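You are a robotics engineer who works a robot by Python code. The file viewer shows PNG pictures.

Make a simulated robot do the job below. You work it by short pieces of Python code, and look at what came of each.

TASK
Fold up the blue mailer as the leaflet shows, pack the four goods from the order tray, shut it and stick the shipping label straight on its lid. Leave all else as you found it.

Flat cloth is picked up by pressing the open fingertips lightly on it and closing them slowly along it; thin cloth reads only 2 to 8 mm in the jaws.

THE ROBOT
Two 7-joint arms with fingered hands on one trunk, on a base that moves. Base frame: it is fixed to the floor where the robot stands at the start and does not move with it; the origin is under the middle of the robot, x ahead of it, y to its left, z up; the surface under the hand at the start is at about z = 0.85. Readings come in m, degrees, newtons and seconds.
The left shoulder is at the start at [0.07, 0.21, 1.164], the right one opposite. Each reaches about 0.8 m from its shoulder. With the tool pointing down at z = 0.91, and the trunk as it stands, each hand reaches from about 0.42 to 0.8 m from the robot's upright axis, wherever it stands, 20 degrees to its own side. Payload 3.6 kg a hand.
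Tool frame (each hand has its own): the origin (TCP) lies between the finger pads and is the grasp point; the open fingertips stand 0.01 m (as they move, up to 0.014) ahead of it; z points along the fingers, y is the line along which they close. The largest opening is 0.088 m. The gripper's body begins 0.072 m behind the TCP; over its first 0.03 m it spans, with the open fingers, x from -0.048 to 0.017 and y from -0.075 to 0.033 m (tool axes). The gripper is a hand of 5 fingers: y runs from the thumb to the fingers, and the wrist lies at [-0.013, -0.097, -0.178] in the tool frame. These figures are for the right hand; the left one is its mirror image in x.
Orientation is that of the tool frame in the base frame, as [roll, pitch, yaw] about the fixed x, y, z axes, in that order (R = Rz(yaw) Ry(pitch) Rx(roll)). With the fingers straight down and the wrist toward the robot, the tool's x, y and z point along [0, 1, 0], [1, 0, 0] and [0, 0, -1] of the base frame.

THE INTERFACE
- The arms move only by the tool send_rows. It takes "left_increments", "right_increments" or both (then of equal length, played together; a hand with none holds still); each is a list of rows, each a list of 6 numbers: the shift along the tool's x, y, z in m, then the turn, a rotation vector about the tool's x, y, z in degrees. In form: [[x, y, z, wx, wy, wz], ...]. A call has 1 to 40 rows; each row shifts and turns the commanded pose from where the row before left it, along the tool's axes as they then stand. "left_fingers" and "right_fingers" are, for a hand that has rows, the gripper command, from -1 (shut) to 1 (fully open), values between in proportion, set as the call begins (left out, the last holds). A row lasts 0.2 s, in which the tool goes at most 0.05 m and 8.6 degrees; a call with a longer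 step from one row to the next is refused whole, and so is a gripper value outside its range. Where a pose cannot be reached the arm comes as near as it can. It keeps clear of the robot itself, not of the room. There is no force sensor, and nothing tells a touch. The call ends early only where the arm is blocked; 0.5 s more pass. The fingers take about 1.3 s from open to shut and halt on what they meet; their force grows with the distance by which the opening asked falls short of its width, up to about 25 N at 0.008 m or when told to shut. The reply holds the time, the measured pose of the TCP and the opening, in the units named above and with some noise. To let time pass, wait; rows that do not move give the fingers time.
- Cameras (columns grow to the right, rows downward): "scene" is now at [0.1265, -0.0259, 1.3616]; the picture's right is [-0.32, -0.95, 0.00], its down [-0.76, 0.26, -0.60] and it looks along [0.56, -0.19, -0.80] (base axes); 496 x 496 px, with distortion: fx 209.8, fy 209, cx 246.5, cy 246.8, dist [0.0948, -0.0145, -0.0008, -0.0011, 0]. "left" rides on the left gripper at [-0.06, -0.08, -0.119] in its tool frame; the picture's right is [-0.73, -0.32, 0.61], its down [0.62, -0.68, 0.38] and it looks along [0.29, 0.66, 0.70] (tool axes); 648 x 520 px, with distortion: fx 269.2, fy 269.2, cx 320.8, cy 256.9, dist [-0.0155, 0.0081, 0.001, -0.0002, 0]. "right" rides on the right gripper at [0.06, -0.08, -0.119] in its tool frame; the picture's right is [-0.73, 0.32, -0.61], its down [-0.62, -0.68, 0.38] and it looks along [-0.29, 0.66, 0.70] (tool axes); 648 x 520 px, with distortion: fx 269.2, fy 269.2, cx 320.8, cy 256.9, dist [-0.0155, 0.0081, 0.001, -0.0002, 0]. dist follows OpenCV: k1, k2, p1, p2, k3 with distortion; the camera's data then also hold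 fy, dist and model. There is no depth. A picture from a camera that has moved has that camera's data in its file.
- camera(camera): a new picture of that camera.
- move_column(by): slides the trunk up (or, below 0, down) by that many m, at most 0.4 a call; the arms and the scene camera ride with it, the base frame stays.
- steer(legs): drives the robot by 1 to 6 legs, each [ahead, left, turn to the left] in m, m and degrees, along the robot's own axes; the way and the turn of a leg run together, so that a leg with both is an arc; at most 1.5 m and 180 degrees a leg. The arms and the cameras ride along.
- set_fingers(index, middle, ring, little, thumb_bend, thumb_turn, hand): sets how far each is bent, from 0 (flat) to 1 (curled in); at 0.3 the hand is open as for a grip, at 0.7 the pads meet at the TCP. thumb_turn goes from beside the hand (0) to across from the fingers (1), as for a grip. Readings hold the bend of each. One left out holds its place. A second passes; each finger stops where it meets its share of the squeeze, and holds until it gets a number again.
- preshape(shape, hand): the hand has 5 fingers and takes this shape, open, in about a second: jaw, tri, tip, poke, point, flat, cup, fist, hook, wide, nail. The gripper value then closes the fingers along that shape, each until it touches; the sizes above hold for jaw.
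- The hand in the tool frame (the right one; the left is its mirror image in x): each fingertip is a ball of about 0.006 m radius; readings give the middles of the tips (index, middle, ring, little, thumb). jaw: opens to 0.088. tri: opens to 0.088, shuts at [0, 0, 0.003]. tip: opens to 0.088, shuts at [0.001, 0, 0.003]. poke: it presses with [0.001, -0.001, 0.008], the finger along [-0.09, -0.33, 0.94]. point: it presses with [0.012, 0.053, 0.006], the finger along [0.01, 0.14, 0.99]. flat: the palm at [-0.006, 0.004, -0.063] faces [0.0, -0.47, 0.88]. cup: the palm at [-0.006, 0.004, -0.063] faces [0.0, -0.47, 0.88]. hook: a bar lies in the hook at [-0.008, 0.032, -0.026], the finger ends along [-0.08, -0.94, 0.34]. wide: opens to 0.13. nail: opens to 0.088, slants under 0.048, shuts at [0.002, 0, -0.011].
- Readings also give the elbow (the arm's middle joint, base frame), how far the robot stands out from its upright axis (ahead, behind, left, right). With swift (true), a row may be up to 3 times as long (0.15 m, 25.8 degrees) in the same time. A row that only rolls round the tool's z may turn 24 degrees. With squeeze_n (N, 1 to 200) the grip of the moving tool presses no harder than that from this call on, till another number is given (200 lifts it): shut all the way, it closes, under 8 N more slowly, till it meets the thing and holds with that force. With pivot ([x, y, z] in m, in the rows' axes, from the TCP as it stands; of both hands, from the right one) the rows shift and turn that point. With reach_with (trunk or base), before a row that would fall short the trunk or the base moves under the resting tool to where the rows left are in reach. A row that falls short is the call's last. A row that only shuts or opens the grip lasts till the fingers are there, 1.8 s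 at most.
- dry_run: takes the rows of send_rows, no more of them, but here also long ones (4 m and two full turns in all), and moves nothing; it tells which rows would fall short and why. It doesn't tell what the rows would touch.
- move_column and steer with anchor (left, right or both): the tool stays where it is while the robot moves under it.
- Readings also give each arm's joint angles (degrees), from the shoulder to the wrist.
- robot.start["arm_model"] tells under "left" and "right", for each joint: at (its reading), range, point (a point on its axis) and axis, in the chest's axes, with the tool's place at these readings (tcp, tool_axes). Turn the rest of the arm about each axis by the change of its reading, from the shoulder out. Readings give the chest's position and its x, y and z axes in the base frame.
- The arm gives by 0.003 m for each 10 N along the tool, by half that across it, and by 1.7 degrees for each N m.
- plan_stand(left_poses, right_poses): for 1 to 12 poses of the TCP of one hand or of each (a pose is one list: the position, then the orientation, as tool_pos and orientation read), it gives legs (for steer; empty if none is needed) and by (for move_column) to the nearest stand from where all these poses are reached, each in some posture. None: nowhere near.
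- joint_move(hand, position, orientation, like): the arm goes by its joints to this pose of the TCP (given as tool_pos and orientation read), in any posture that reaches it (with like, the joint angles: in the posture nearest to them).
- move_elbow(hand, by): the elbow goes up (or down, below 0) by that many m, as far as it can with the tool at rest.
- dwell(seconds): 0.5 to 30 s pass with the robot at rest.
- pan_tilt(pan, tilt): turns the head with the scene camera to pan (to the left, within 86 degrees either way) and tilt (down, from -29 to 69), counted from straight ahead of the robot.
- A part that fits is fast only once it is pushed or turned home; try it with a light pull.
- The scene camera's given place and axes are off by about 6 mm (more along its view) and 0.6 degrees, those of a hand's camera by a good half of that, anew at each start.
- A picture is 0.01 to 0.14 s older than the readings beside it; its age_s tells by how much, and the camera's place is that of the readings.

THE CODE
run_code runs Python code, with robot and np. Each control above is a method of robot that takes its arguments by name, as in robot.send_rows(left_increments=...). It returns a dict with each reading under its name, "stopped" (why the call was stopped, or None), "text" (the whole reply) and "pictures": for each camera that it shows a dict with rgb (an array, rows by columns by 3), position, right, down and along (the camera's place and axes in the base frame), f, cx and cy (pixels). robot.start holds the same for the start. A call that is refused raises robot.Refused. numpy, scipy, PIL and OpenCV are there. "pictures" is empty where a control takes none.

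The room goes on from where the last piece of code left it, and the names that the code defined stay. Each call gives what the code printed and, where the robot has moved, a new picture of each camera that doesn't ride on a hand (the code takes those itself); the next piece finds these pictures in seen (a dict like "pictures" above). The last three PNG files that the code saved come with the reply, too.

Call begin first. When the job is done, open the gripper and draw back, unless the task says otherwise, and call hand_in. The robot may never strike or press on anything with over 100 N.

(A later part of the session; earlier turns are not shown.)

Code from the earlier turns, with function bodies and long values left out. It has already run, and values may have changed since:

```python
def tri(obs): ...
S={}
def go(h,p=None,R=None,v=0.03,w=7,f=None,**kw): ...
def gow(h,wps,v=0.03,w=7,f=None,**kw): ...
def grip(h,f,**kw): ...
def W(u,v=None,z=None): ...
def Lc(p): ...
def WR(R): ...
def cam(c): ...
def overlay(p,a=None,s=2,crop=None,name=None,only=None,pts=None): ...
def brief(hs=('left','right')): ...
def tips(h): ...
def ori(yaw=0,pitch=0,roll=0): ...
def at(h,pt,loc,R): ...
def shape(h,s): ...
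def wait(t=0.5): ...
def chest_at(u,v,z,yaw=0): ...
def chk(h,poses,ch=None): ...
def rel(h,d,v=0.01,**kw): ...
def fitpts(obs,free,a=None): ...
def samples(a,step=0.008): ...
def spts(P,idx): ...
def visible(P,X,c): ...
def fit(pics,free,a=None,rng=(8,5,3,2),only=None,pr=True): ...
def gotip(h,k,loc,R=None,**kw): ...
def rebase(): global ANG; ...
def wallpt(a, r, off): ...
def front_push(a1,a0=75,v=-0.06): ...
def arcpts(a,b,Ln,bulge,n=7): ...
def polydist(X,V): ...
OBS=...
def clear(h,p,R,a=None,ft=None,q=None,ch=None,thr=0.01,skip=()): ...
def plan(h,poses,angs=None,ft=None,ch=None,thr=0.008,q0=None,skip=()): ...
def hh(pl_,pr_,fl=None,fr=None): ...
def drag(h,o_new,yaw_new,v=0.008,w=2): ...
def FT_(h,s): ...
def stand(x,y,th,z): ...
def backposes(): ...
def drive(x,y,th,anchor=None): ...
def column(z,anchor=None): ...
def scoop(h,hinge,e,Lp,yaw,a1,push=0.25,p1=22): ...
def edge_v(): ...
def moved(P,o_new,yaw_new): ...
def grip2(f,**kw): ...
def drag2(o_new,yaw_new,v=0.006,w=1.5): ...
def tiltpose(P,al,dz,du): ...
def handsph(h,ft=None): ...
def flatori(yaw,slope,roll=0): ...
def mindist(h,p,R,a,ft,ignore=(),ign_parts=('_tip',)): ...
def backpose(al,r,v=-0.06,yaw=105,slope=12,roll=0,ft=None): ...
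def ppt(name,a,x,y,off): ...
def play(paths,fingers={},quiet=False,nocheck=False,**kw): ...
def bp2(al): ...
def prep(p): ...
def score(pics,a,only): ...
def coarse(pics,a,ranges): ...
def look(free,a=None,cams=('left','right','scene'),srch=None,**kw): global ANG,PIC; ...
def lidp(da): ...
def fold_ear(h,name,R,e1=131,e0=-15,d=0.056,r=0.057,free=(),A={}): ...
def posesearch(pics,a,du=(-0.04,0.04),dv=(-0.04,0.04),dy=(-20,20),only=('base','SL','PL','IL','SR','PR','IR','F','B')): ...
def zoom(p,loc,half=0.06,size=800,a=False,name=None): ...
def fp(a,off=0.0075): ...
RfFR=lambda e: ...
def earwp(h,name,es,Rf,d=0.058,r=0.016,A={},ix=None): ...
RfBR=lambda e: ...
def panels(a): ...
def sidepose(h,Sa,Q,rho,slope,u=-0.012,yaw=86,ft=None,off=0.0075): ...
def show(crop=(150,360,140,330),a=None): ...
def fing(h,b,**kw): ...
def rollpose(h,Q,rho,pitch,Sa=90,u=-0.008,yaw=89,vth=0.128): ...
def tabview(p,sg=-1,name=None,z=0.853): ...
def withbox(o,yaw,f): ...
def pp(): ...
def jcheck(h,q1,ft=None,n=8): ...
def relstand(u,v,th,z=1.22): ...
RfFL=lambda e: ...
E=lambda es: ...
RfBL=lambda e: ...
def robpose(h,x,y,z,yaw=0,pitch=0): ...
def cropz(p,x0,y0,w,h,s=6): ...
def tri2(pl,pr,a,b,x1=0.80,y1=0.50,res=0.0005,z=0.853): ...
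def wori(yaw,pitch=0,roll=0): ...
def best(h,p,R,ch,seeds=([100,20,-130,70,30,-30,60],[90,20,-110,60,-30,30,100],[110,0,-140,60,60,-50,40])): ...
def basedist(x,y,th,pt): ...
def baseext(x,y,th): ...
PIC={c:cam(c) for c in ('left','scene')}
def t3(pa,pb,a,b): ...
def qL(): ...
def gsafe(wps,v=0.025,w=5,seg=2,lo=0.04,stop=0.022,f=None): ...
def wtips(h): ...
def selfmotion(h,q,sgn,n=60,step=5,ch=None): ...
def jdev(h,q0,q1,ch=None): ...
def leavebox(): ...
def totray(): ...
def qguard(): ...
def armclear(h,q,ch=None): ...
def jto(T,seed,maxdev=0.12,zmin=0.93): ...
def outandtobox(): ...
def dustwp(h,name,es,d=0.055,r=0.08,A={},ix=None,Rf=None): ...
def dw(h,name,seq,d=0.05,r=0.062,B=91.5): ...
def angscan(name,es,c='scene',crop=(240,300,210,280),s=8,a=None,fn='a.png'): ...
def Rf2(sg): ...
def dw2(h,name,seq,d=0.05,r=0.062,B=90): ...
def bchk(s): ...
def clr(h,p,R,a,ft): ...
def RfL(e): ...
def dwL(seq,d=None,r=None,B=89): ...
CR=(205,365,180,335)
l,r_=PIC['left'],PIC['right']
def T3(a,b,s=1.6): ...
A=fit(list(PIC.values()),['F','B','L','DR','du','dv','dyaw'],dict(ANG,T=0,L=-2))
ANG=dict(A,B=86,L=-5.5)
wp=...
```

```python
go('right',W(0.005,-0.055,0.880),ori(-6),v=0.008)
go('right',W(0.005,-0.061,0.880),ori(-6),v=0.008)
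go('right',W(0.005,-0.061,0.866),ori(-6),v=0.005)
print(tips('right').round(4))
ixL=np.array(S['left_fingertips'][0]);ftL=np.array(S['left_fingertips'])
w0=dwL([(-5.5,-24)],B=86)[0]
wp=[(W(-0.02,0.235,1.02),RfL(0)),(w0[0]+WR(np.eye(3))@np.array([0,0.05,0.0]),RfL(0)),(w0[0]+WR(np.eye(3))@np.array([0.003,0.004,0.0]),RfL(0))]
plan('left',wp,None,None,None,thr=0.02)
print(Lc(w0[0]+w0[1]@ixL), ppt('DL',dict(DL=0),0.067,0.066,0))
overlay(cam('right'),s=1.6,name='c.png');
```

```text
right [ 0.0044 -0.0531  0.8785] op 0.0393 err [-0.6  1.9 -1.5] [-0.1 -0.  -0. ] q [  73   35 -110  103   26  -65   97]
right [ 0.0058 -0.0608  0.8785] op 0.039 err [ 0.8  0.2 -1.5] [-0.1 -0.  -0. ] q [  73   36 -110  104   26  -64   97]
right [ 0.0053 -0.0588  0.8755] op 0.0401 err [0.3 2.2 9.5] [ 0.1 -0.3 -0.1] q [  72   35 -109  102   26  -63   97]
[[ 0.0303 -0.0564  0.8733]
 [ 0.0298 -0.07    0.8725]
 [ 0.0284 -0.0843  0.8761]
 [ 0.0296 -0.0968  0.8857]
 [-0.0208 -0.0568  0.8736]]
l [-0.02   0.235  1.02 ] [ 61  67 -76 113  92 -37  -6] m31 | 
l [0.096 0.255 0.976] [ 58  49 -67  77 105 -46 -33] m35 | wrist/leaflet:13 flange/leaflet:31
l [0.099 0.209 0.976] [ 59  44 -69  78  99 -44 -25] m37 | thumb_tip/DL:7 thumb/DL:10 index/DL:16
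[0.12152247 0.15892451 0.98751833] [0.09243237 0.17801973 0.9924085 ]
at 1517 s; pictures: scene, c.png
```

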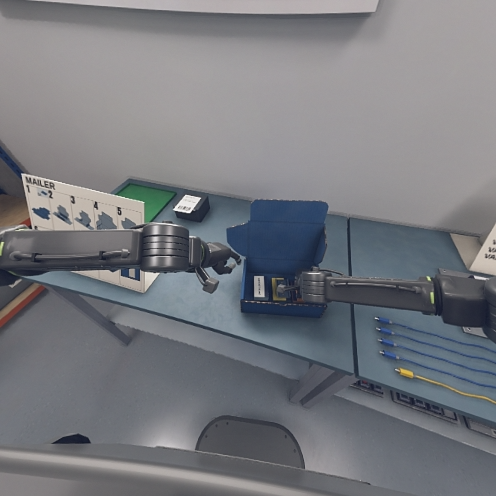

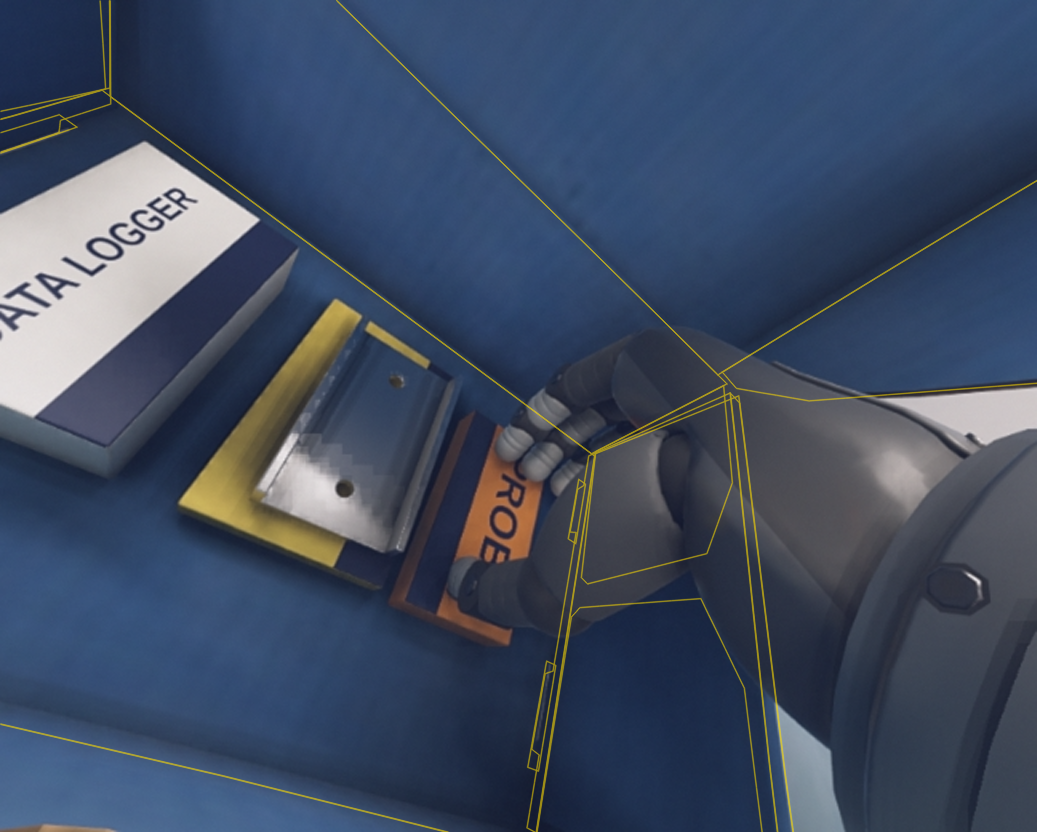

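```python
wp=[at('left',ixL,(0.03,0.195,1.0),ori(-35,8,-8)),at('left',ixL,(0.09,0.194,0.99),ori(-35,8,-8)),at('left',ixL,(0.114,0.190,0.99),ori(-38,8,-10)),at('left',ixL,(0.114,0.178,0.99),ori(-42,10,-12)),at('left',ixL,(0.114,0.167,0.99),RfL(0))]
plan('left',wp,None,None,None,thr=0.02)
def leafclr(h,p,R,ft=None):
    N,X,r=handsph(h,ft);return float((polydist(X@R.T+p,OBS['leaflet'])-r).min())
print([round(leafclr('left',*w),3) for w in wp], [round(leafclr('left',*w),3) for w in dwL([(-5.5,0),(0,10),(5,20),(9,33),(12,46)],B=88)])
```

```text
l [-0.005  0.234  0.991] [ 68  65 -88 116  60 -34  30] m28 | 
l [0.055 0.233 0.981] [ 67  57 -85 101  71 -33  17] m43 | index_tip/DL:9 index/DL:12
l [0.081 0.231 0.98 ] [ 65  52 -80  91  85 -35   0] m46 | index/DL:17 index_tip/DL:17
l [0.084 0.221 0.978] [ 61  50 -75  87  93 -37 -12] m44 | index/DL:12 index_tip/DL:14 thumb_tip/DL:15
l [0.088 0.213 0.978] [ 60  47 -71  82  99 -42 -24] m39 | thumb_tip/DL:6 index/DL:9 index_tip/DL:14 thumb/DL:17
[0.135, 0.097, 0.066, 0.055, 0.044] [0.058, 0.063, 0.068, 0.073, 0.078]
at 1517 s; pictures: none, as the robot has not moved
```

```python
gsafe(wp[:2],v=0.03,w=6,seg=6,lo=0.03)
print(tips('left')[0])
look(['B','L','DL','du','dv','dyaw'],dict(T=0),cams=('left','scene'))
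overlay(PIC['left'],s=1.6,name='b.png');overlay(PIC['scene'],s=4,crop=CR,name='a.png');
```

```text
left [0.0536 0.2339 0.9814] op 0.0 err [-0.9  0.6  0.6] [-0.3  0.2  0.1] q [ 73  58 -93 101  72 -30  18]
clear 0.097 [0.0322, -0.0209, 1.2206] [ 0.3967 -0.2012  0.9814]
[0.08916969 0.19472422 0.99064253]
{'B': 83.7, 'L': 0.8, 'DL': 4.6, 'du': -0.002, 'dv': 0.0019, 'dyaw': -0.1} n 501 med 0.33
at 1521 s; pictures: scene, b.png, a.png
```

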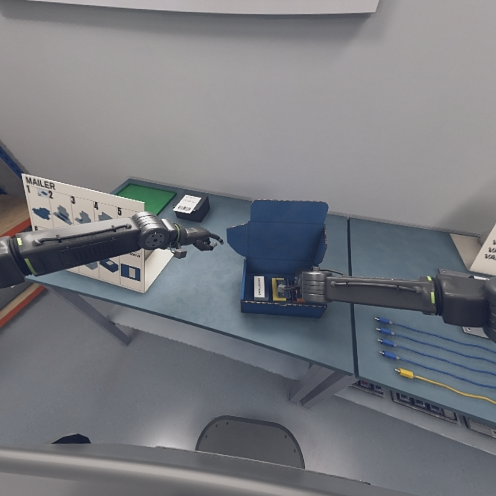

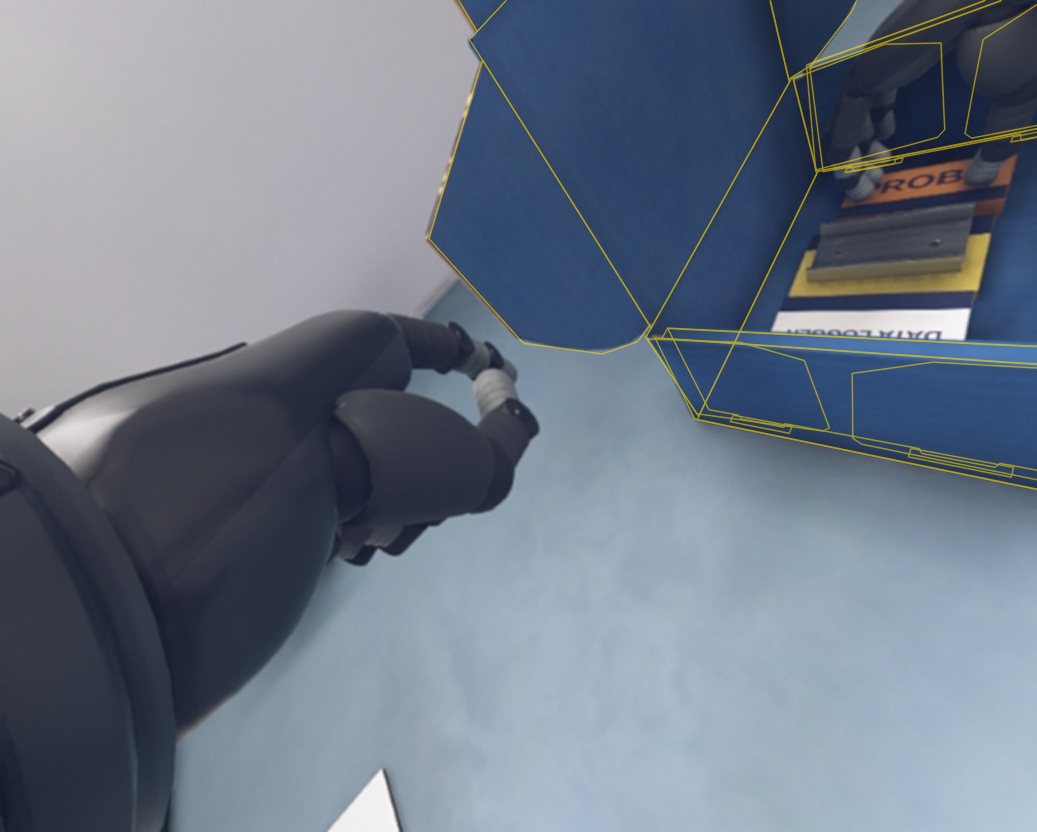

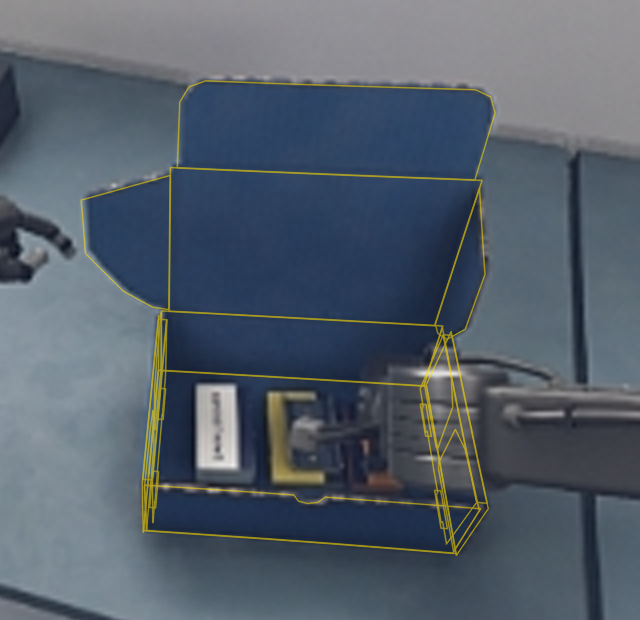

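```python
print(ppt('DL',{},0.067,0.066,0))
wp=[at('left',ixL,(0.108,0.190,0.99),ori(-38,8,-10)),at('left',ixL,(0.108,0.178,0.99),ori(-42,10,-12)),at('left',ixL,(0.107,0.168,0.99),RfL(0))]
gsafe(wp,v=0.02,w=5,seg=3,lo=0.03)
gsafe(dwL([(-5,2),(0,10),(5,20)],B=88),v=0.012,w=5,seg=3,lo=0.03)
print(tips('left')[0])
look(['B','L','DL','du','dv','dyaw'],dict(T=0,B=89,L=4,DL=20),srch={'L':(-8,20),'DL':(0,40)})
show(crop=CR)
```

```text
[0.08436628 0.17950256 0.99324551]
left [0.0817 0.2147 0.9793] op 0.0 err [0.2 0.9 1.1] [0.2 0.  0.1] q [ 69  50 -86  85 108 -35 -25]
clear 0.047 [0.0684, -0.0426, 1.2003] [ 0.4295 -0.2104  0.9793]
left [0.0409 0.2148 0.9795] op 0.0805 err [ 0.7 -0.2  0.8] [ 0.1 -0.  -0.2] q [ 66  56 -84  94 108 -33 -29]
clear 0.067 [0.0347, -0.0254, 1.2016] [ 0.3908 -0.2234  0.9795]
[0.0634942  0.16779542 0.9928901 ]
{'B': 92.3, 'L': 4.5, 'DL': 12.3, 'du': -0.0013, 'dv': 0.0021, 'dyaw': 0.5} n 666 med 0.42
at 1526 s; pictures: scene, a.png, b.png, c.png
```

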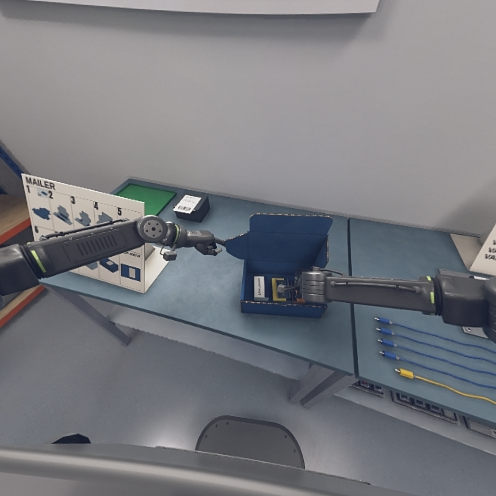

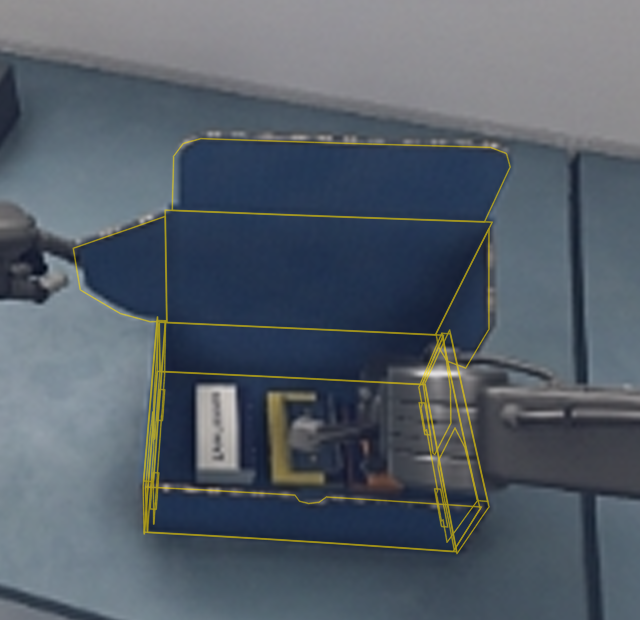

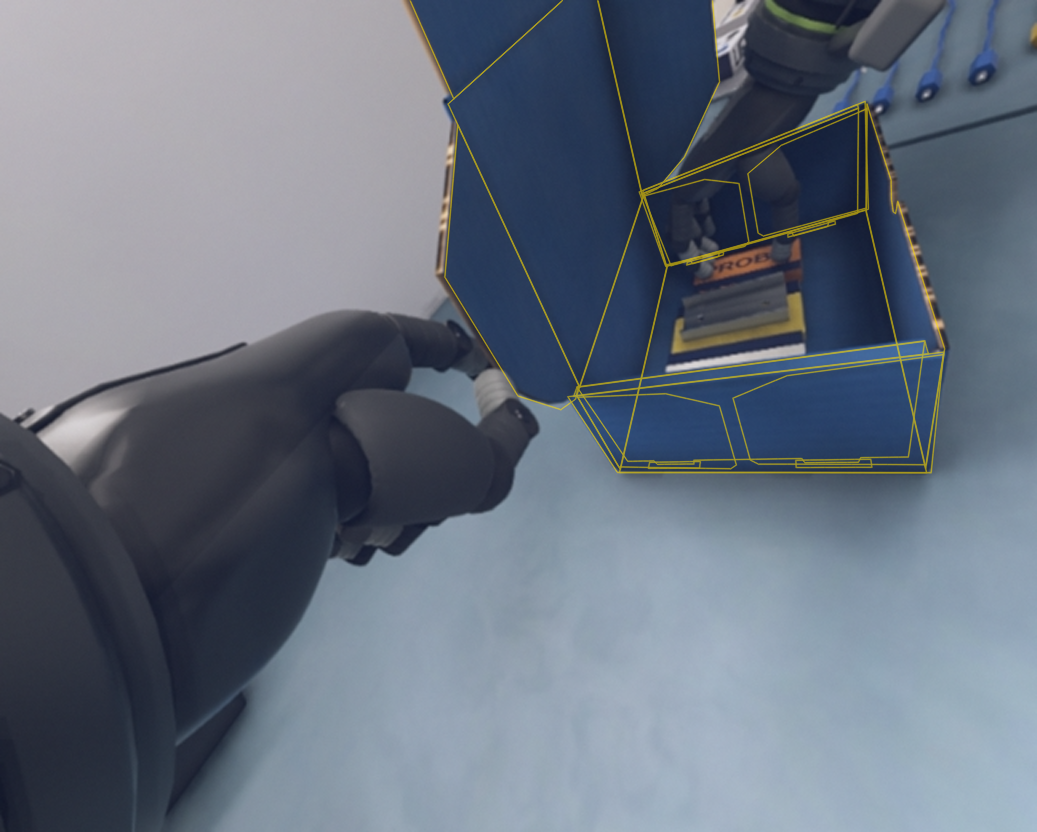

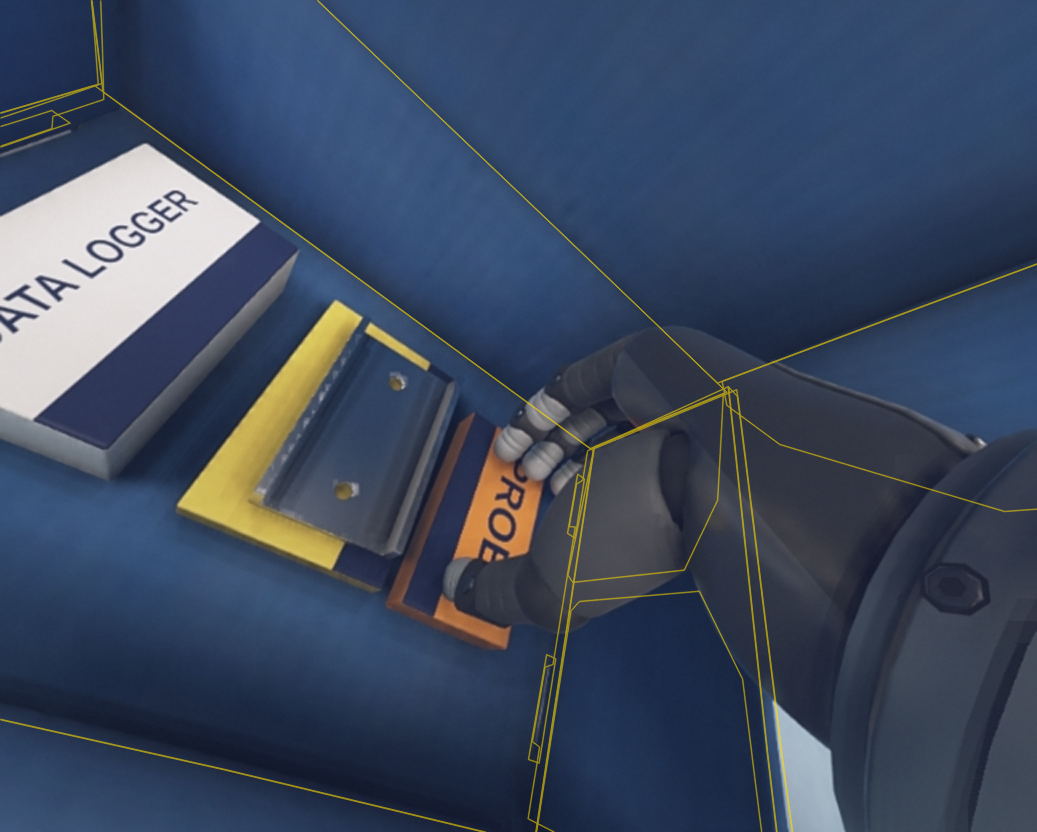

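```python
ANG.update(du=-0.0015,dv=0.0012,dyaw=0.1)
seq=[(7,27),(10,36),(12,48)]
plan('left',dwL(seq,B=91.5),[dict(B=92,L=l-1,DL=e-5) for l,e in seq])
gsafe(dwL(seq,B=91.5),v=0.015,w=5,seg=4,lo=0.03)
look(['B','L','DL'],dict(T=0,B=92,L=9,DL=42),srch={'L':(-8,25),'DL':(20,60)})
overlay(PIC['left'],s=1.6,name='c.png')
gsafe(dwL([(12,60),(8,75)],B=91.5),v=0.015,w=5,seg=4,lo=0.03)
look(['B','L','DL'],dict(T=0,B=92,L=4,DL=72),srch={'L':(-8,25),'DL':(50,90)})
overlay(PIC['left'],s=1.6,name='b.png');overlay(PIC['scene'],s=4,crop=CR,name='a.png');brief()
```

```text
l [0.026 0.213 0.975] [ 61  56 -80  96 105 -33 -30] m48 | index_tip/DL:-4 index/DL:-1
l [0.02  0.209 0.971] [ 57  56 -76  97 104 -35 -35] m46 | index_tip/DL:-4 index/DL:0
l [0.015 0.203 0.966] [ 54  55 -72  98 103 -36 -40] m45 | index_tip/DL:-4 index/DL:0
left [0.014  0.2049 0.9669] op 0.0805 err [-0.7  1.9  0.6] [-0.2  0.   0.2] q [ 63  57 -84  99 110 -30 -43]
clear 0.084 [0.0202, -0.0265, 1.1964] [ 0.3685 -0.2414  0.9669]
{'B': 92.5, 'L': 9.3, 'DL': 49.8} n 678 med 0.50
left [0.0117 0.1844 0.9674] op 0.0805 err [-1.   0.5  1.3] [-0.2  0.1  0.2] q [ 62  54 -82  98 110 -32 -50]
clear 0.090 [0.0358, -0.0324, 1.1863] [ 0.3729 -0.2615  0.9674]
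{'B': 91.6, 'L': 8.2, 'DL': 76.4} n 644 med 0.50
left [0.0117 0.1844 0.9674] op 0.0805 err [-1.   0.5  1.3] [-0.2  0.1  0.2] q [ 62  54 -82  98 110 -32 -50]
right [ 0.006  -0.0584  0.8756] op 0.0385 err [1.  2.6 9.6] [ 0.1  0.  -0.1] q [  72   35 -109  102   26  -63   96]
at 1528 s; pictures: scene, c.png, b.png, a.png
```

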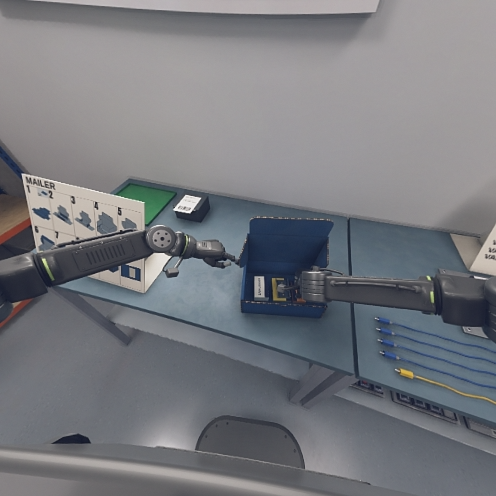

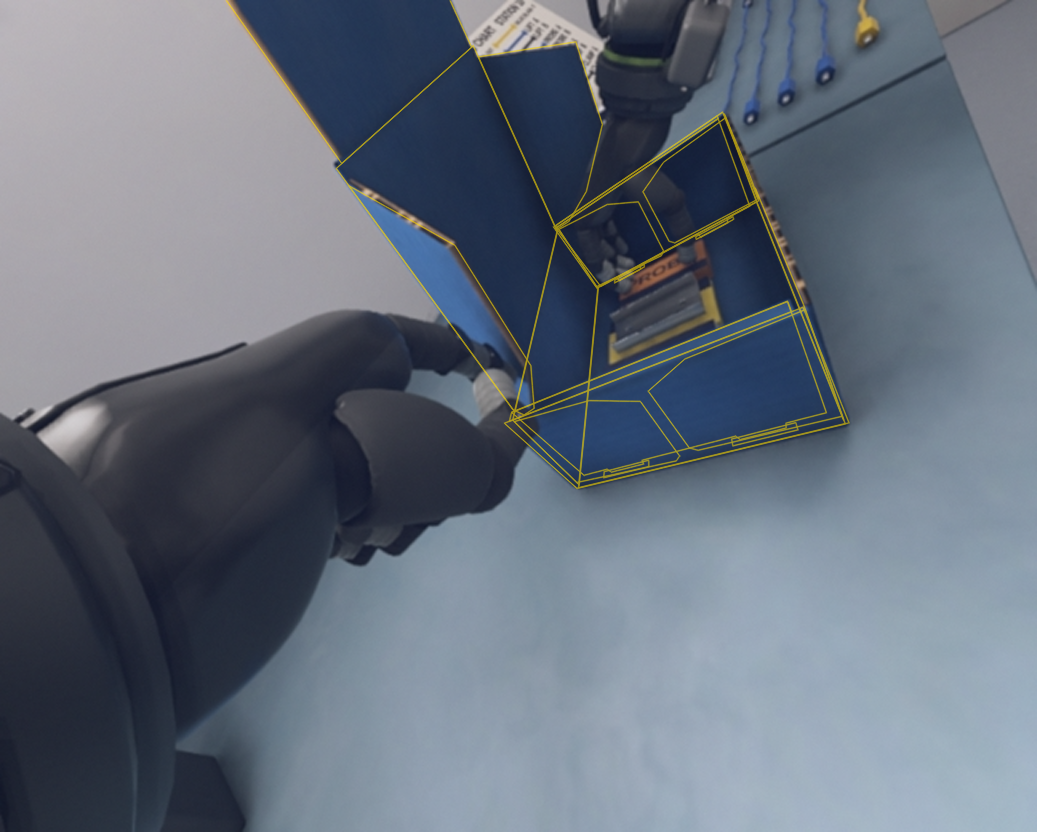

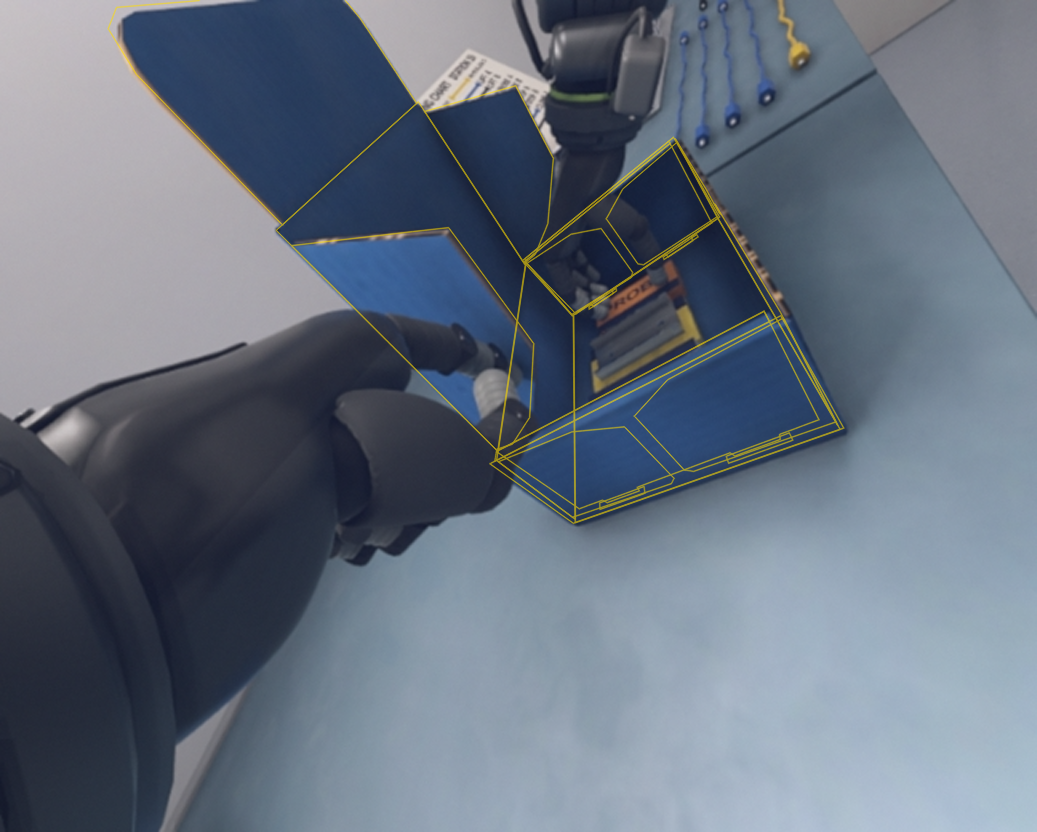

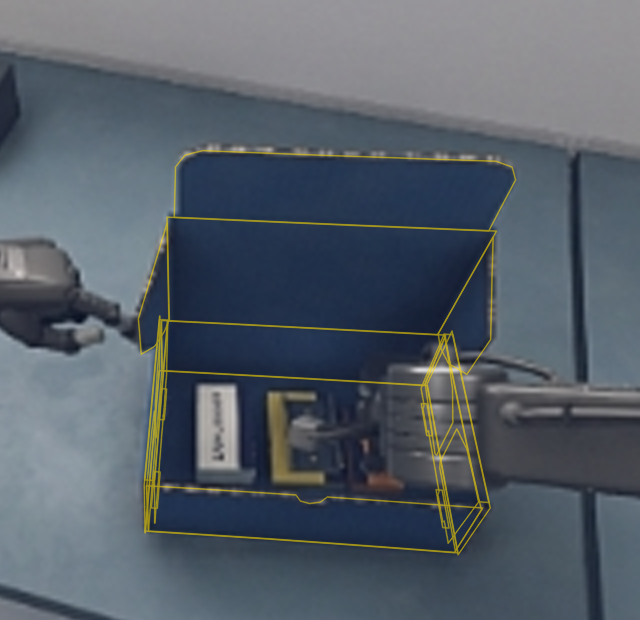

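```python
gow('left',dwL([(4,90),(0,105),(-4,115),(-7,124),(-8,134)],B=90.5),v=0.015)
print(tips('left')[0],armclear('left',qL()))
look(['B','L'],dict(T=0,B=88,L=-5,DL=130),srch={'L':(-20,10)})
angscan('DL',(126,131,136),crop=(235,295,210,280))
overlay(PIC['left'],s=1.6,name='b.png');brief()
```

```text
left [0.0289 0.1344 0.9784] op 0.0805 err [-0.8  1.6  0.5] [0.1 0.1 0. ] q [ 70  49 -92 100  88 -21 -17]
[0.04202643 0.08531833 0.99444402] 0.12769757090033593
{'B': 87.3, 'L': -4.3} n 695 med 0.50
left [0.0289 0.1344 0.9784] op 0.0805 err [-0.8  1.6  0.5] [0.1 0.1 0. ] q [ 70  49 -92 100  88 -21 -17]
right [ 0.0058 -0.0578  0.8753] op 0.0396 err [0.8 3.2 9.3] [ 0.  -0.1 -0. ] q [  72   35 -109  102   26  -63   96]
at 1530 s; pictures: scene, a.png, b.png
```

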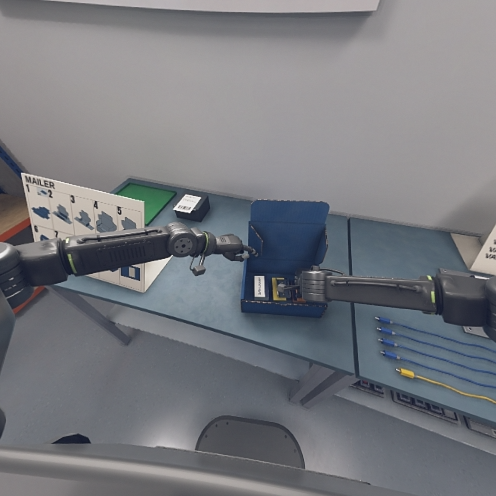

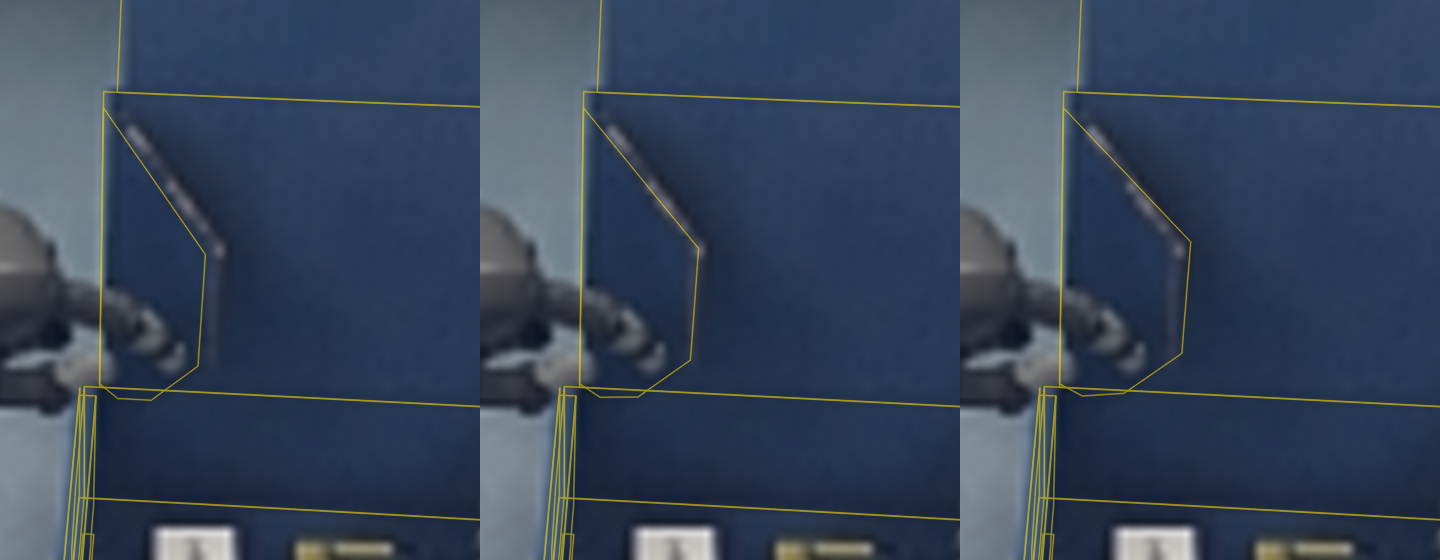

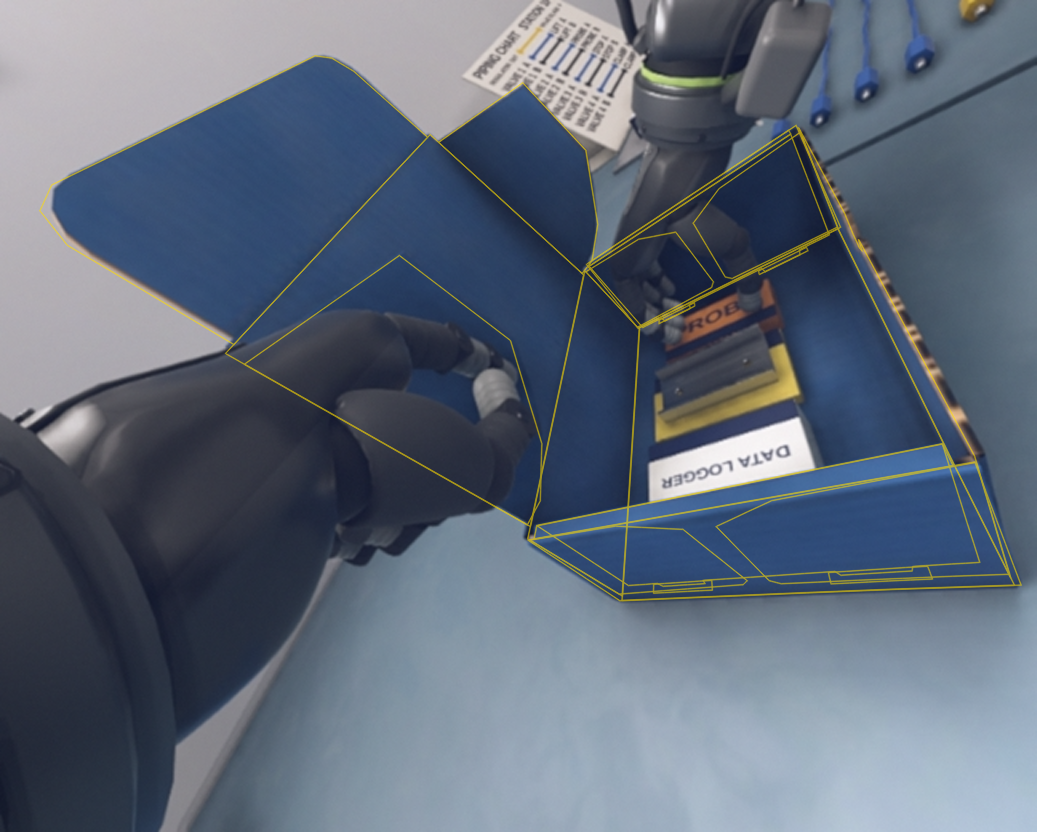

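```python
gow('left',dwL([(-9.5,141)],B=90),v=0.012)
look(['B','L'],dict(T=0,DL=136),srch={'L':(-20,10)})
angscan('DL',(131,136,141),crop=(235,295,210,280),fn='c.png')
gow('left',dwL([(-9,131),(-8,121),(-7,105),(-7,90),(-7,78)],B=90),v=0.02)
gow('left',[at('left',ixL,(0.02,0.15,0.995),ori(-55,12,-5))])
look(['B','L','DL'],dict(T=0,DL=92),srch={'L':(-20,10)})
angscan('DL',(88,92,96),crop=(235,295,210,280))
overlay(PIC['left'],s=1.6,name='b.png');print(armclear('left',qL()))
```

```text
left [0.0352 0.1291 0.9782] op 0.0805 err [ 0.3  1.6 -0.1] [-0.1 -0.2  0.1] q [ 70  48 -93 100  82 -21 -10]
{'B': 86.5, 'L': -5.9} n 731 med 0.50
left [0.0305 0.1814 0.979 ] op 0.0 err [-0.3  0.  -0.9] [-0.1 -0.1 -0. ] q [ 65  52 -83  95 113 -34 -50]
left [0.001  0.199  0.9825] op 0.0 err [ 0.5  0.4 -0.3] [-0.3 -0.6 -0.1] q [ 74  60 -97 108  88 -24 -10]
{'B': 86.2, 'L': -4.7, 'DL': 92.0} n 737 med 0.50
0.1217204060503734
at 1533 s; pictures: scene, c.png, a.png, b.png
```

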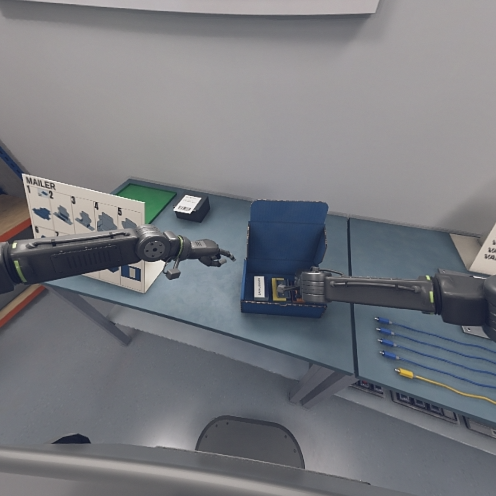

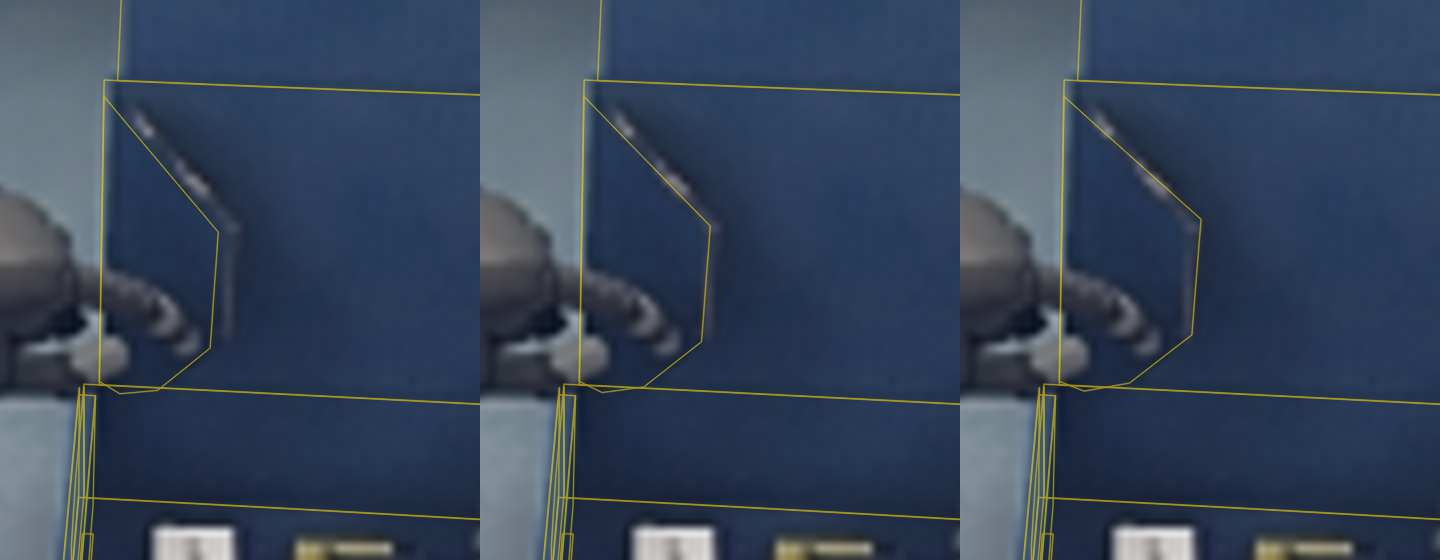

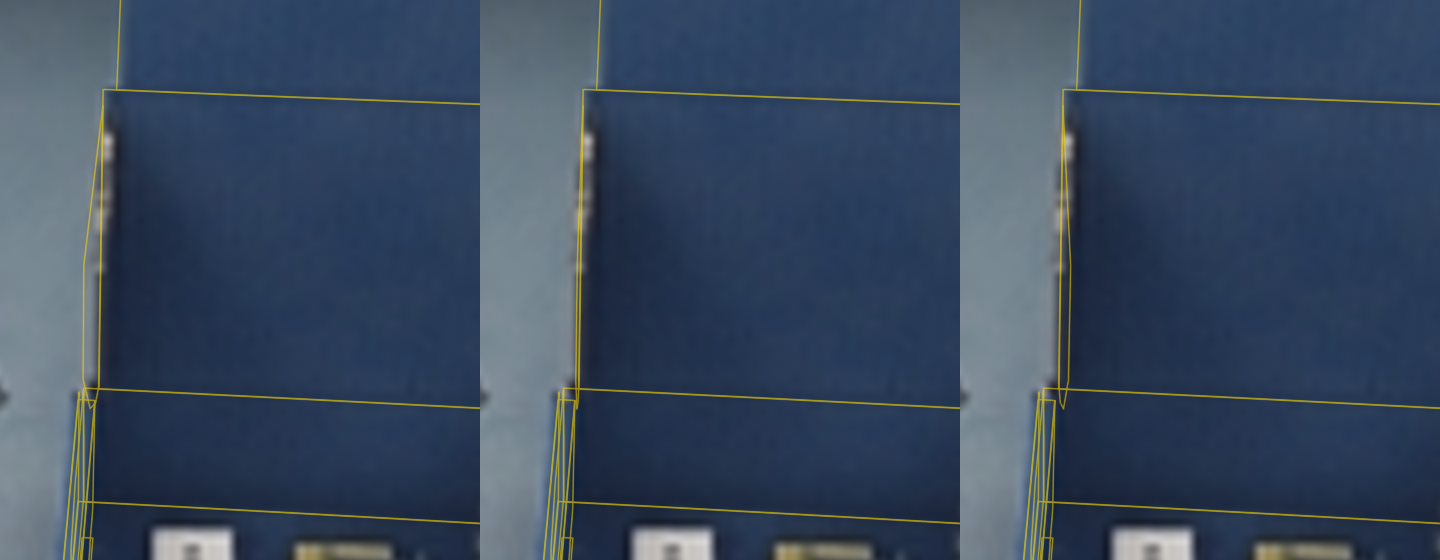

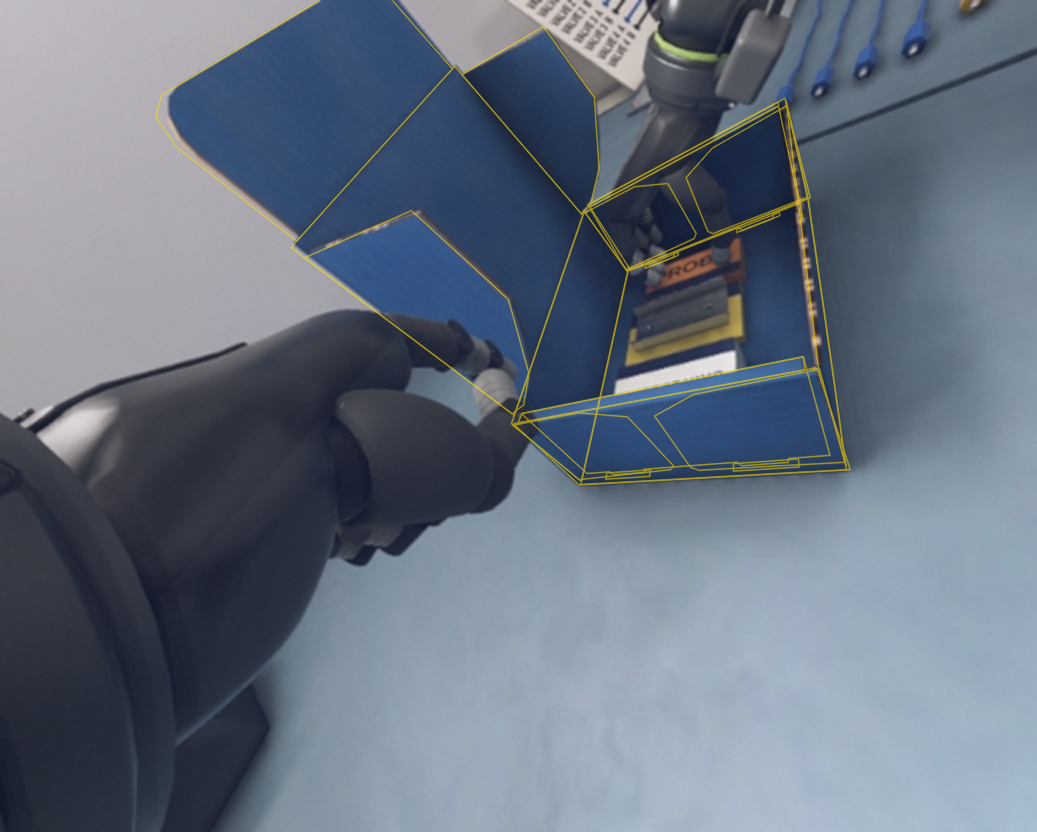

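```python
ftR=ftL*[-1,1,1];ixR_=ftR[0]
ftT=FT_('left','tri');print(ftT)
def tuckpt(L,T,B,d,v,off=0): return ppt('T',dict(B=B,L=L,T=T),d,v,off)
def pinchwp(T,L=-4,B=86,v=-0.03,d=0.060,yaw=0):
    th=B-90+L+T;pt=np.interp(th,[-8,20,60,95],[8,25,58,80])
    return at('left',(0,0,0.002),tuckpt(L,T,B,d,v),ori(yaw,pt))
Ts=[0,25,50,75,100]
for st in [(-0.50,-0.12,3,1.28),(-0.50,-0.12,3,1.36),(-0.53,-0.12,0,1.36)]:
    s=relstand(*st); ch=stand(*s);print(st,bchk(s))
    plan('left',[pinchwp(t) for t in Ts],[dict(T=t,L=-4,B=86) for t in Ts],ftT,ch,q0=[77,68,-86,137,50,-66,58],skip=('T',))
    for yw,pt,ro in [(85,25,0),(85,35,0),(80,30,-10),(90,30,-5)]:
        print(yw,pt,ro,end=' ');plan('right',[at('right',ixR_,(0.0885,-0.07,0.912),ori(yw,pt,ro))],None,ftR,ch,q0=[75,47,-98,86,135,-36,-73],thr=0.012)
```

```text
[[-0.0073  0.0241  0.0033]
 [ 0.0086  0.0231  0.0039]
 [ 0.0208 -0.0059 -0.0463]
 [ 0.0312 -0.0068 -0.0518]
 [-0.0003 -0.0236  0.0028]]
(-0.5, -0.12, 3, 1.28) ([0.073, 0.846], 0.212)
l [ 0.109 -0.029  1.137] [ 102   28 -102   97   56  -66   76] m15 | 
l [ 0.083 -0.029  1.135] [ 106   31 -112  113   33  -68   98] m13 | 
l [ 0.06  -0.029  1.122] [ 119   15 -142  123   11  -81  140] m0 | 
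l [ 0.044 -0.029  1.1  ] [ 45  36 -78 119 -47 -75  89] m6 | 
l [ 0.039 -0.029  1.074] [ 24  29 -63 107 -83 -62 102] m19 | 
85 25 0 r [ 0.096 -0.118  0.89 ] [ 55  17 -70  42 130 -54 -94] m27 | thumb/EBR:-7 thumb/B:-7 thumb_tip/B:-5 thumb/SR:-3 index/L:-2 thumb_tip/L:-1 thumb/IR:0 index/DR:0
85 35 0 r [ 0.097 -0.114  0.882] [  52   10  -59   25  134  -64 -108] m17 | thumb/B:-7 thumb/EBR:-7 thumb_tip/B:-5 thumb/SR:-3 index/DR:-2 index/L:-2 thumb/IR:0 index/B:1
80 30 -10 r [ 0.092 -0.118  0.887] [ 45  25 -64  61 127 -35 -95] m37 | thumb/IR:-7 index/L:-7 thumb/EBR:-6 index/DR:-4 thumb_tip/B:-3 thumb/SR:-3 index/B:-2 thumb/B:0
90 30 -5 r [ 0.1   -0.116  0.886] [  54   14  -64   33  132  -60 -106] m21 | thumb/B:-6 thumb/EBR:-6 thumb_tip/B:-4 index/L:-3 index/DR:-2 thumb/SR:-2 index/B:0 index_tip/B:2
(-0.5, -0.12, 3, 1.36) ([0.073, 0.846], 0.212)
l [ 0.109 -0.029  1.137] [ 89  28 -99  96  43 -65  78] m16 | 
l [ 0.083 -0.029  1.135] [  88   32 -107  110   19  -70   97] m11 | 
l [ 0.06  -0.029  1.122] [ 48  34 -77 115 -24 -74  83] m7 | 
l [ 0.044 -0.029  1.1  ] [ 25  30 -65 108 -65 -61  93] m20 | 
l [ 0.039 -0.029  1.074] [ 17  23 -60  91 -98 -61 117] m20 | 
85 25 0 r [ 0.096 -0.118  0.89 ] [  53    3  -67   11  135  -60 -114] ERR 0.015 m9 | thumb/EBR:-7 thumb/B:-7 thumb_tip/B:-5 thumb/SR:-3 index/L:-2 thumb_tip/L:-1 thumb/IR:0 index/DR:0
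85 35 0 r [ 0.097 -0.114  0.882] [  50    4  -63   11  142  -62 -122] ERR 0.030 m9 | thumb/B:-7 thumb/EBR:-7 thumb_tip/B:-5 thumb/SR:-3 index/DR:-2 index/L:-2 thumb/IR:0 index/B:1
80 30 -10 r [ 0.092 -0.118  0.887] [  42   11  -54   33  130  -46 -117] m31 | thumb/IR:-7 index/L:-7 thumb/EBR:-6 index/DR:-4 thumb_tip/B:-3 thumb/SR:-3 index/B:-2 thumb/B:0
90 30 -5 r [ 0.1   -0.116  0.886] [  52    4  -65   11  138  -61 -123] ERR 0.023 m9 | thumb/B:-6 thumb/EBR:-6 thumb_tip/B:-4 index/L:-3 index/DR:-2 thumb/SR:-2 index/B:0 index_tip/B:2
(-0.53, -0.12, 0, 1.36) ([0.107, 0.863], 0.177)
l [ 0.109 -0.029  1.137] [ 87  30 -96  91  44 -64  74] m17 | 
l [ 0.083 -0.029  1.135] [  85   35 -102  106   19  -68   93] m13 | 
l [ 0.06  -0.029  1.122] [ 52  37 -79 112 -22 -72  87] m9 | 
l [ 0.044 -0.029  1.1  ] [ 28  32 -65 105 -62 -62  96] m19 | 
l [ 0.039 -0.029  1.074] [ 20  24 -59  88 -96 -61 119] m20 | 
85 25 0 r [ 0.096 -0.118  0.89 ] [  55    0  -71   11  137  -55 -113] ERR 0.040 m9 | thumb/EBR:-7 thumb/B:-7 thumb_tip/B:-5 thumb/SR:-3 index/L:-2 thumb_tip/L:-1 thumb/IR:0 index/DR:0
85 35 0 r [ 0.097 -0.114  0.882] [  52    1  -69   11  145  -57 -121] ERR 0.054 m9 | thumb/B:-7 thumb/EBR:-7 thumb_tip/B:-5 thumb/SR:-3 index/DR:-2 index/L:-2 thumb/IR:0 index/B:1
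80 30 -10 r [ 0.092 -0.118  0.887] [  50    0  -57   11  135  -50 -125] ERR 0.017 m9 | thumb/IR:-7 index/L:-7 thumb/EBR:-6 index/DR:-4 thumb_tip/B:-3 thumb/SR:-3 index/B:-2 thumb/B:0
90 30 -5 r [ 0.1   -0.116  0.886] [  53    0  -65   11  136  -56 -121] ERR 0.049 m9 | thumb/B:-6 thumb/EBR:-6 thumb_tip/B:-4 index/L:-3 index/DR:-2 thumb/SR:-2 index/B:0 index_tip/B:2
at 1533 s; pictures: none, as the robot has not moved
```

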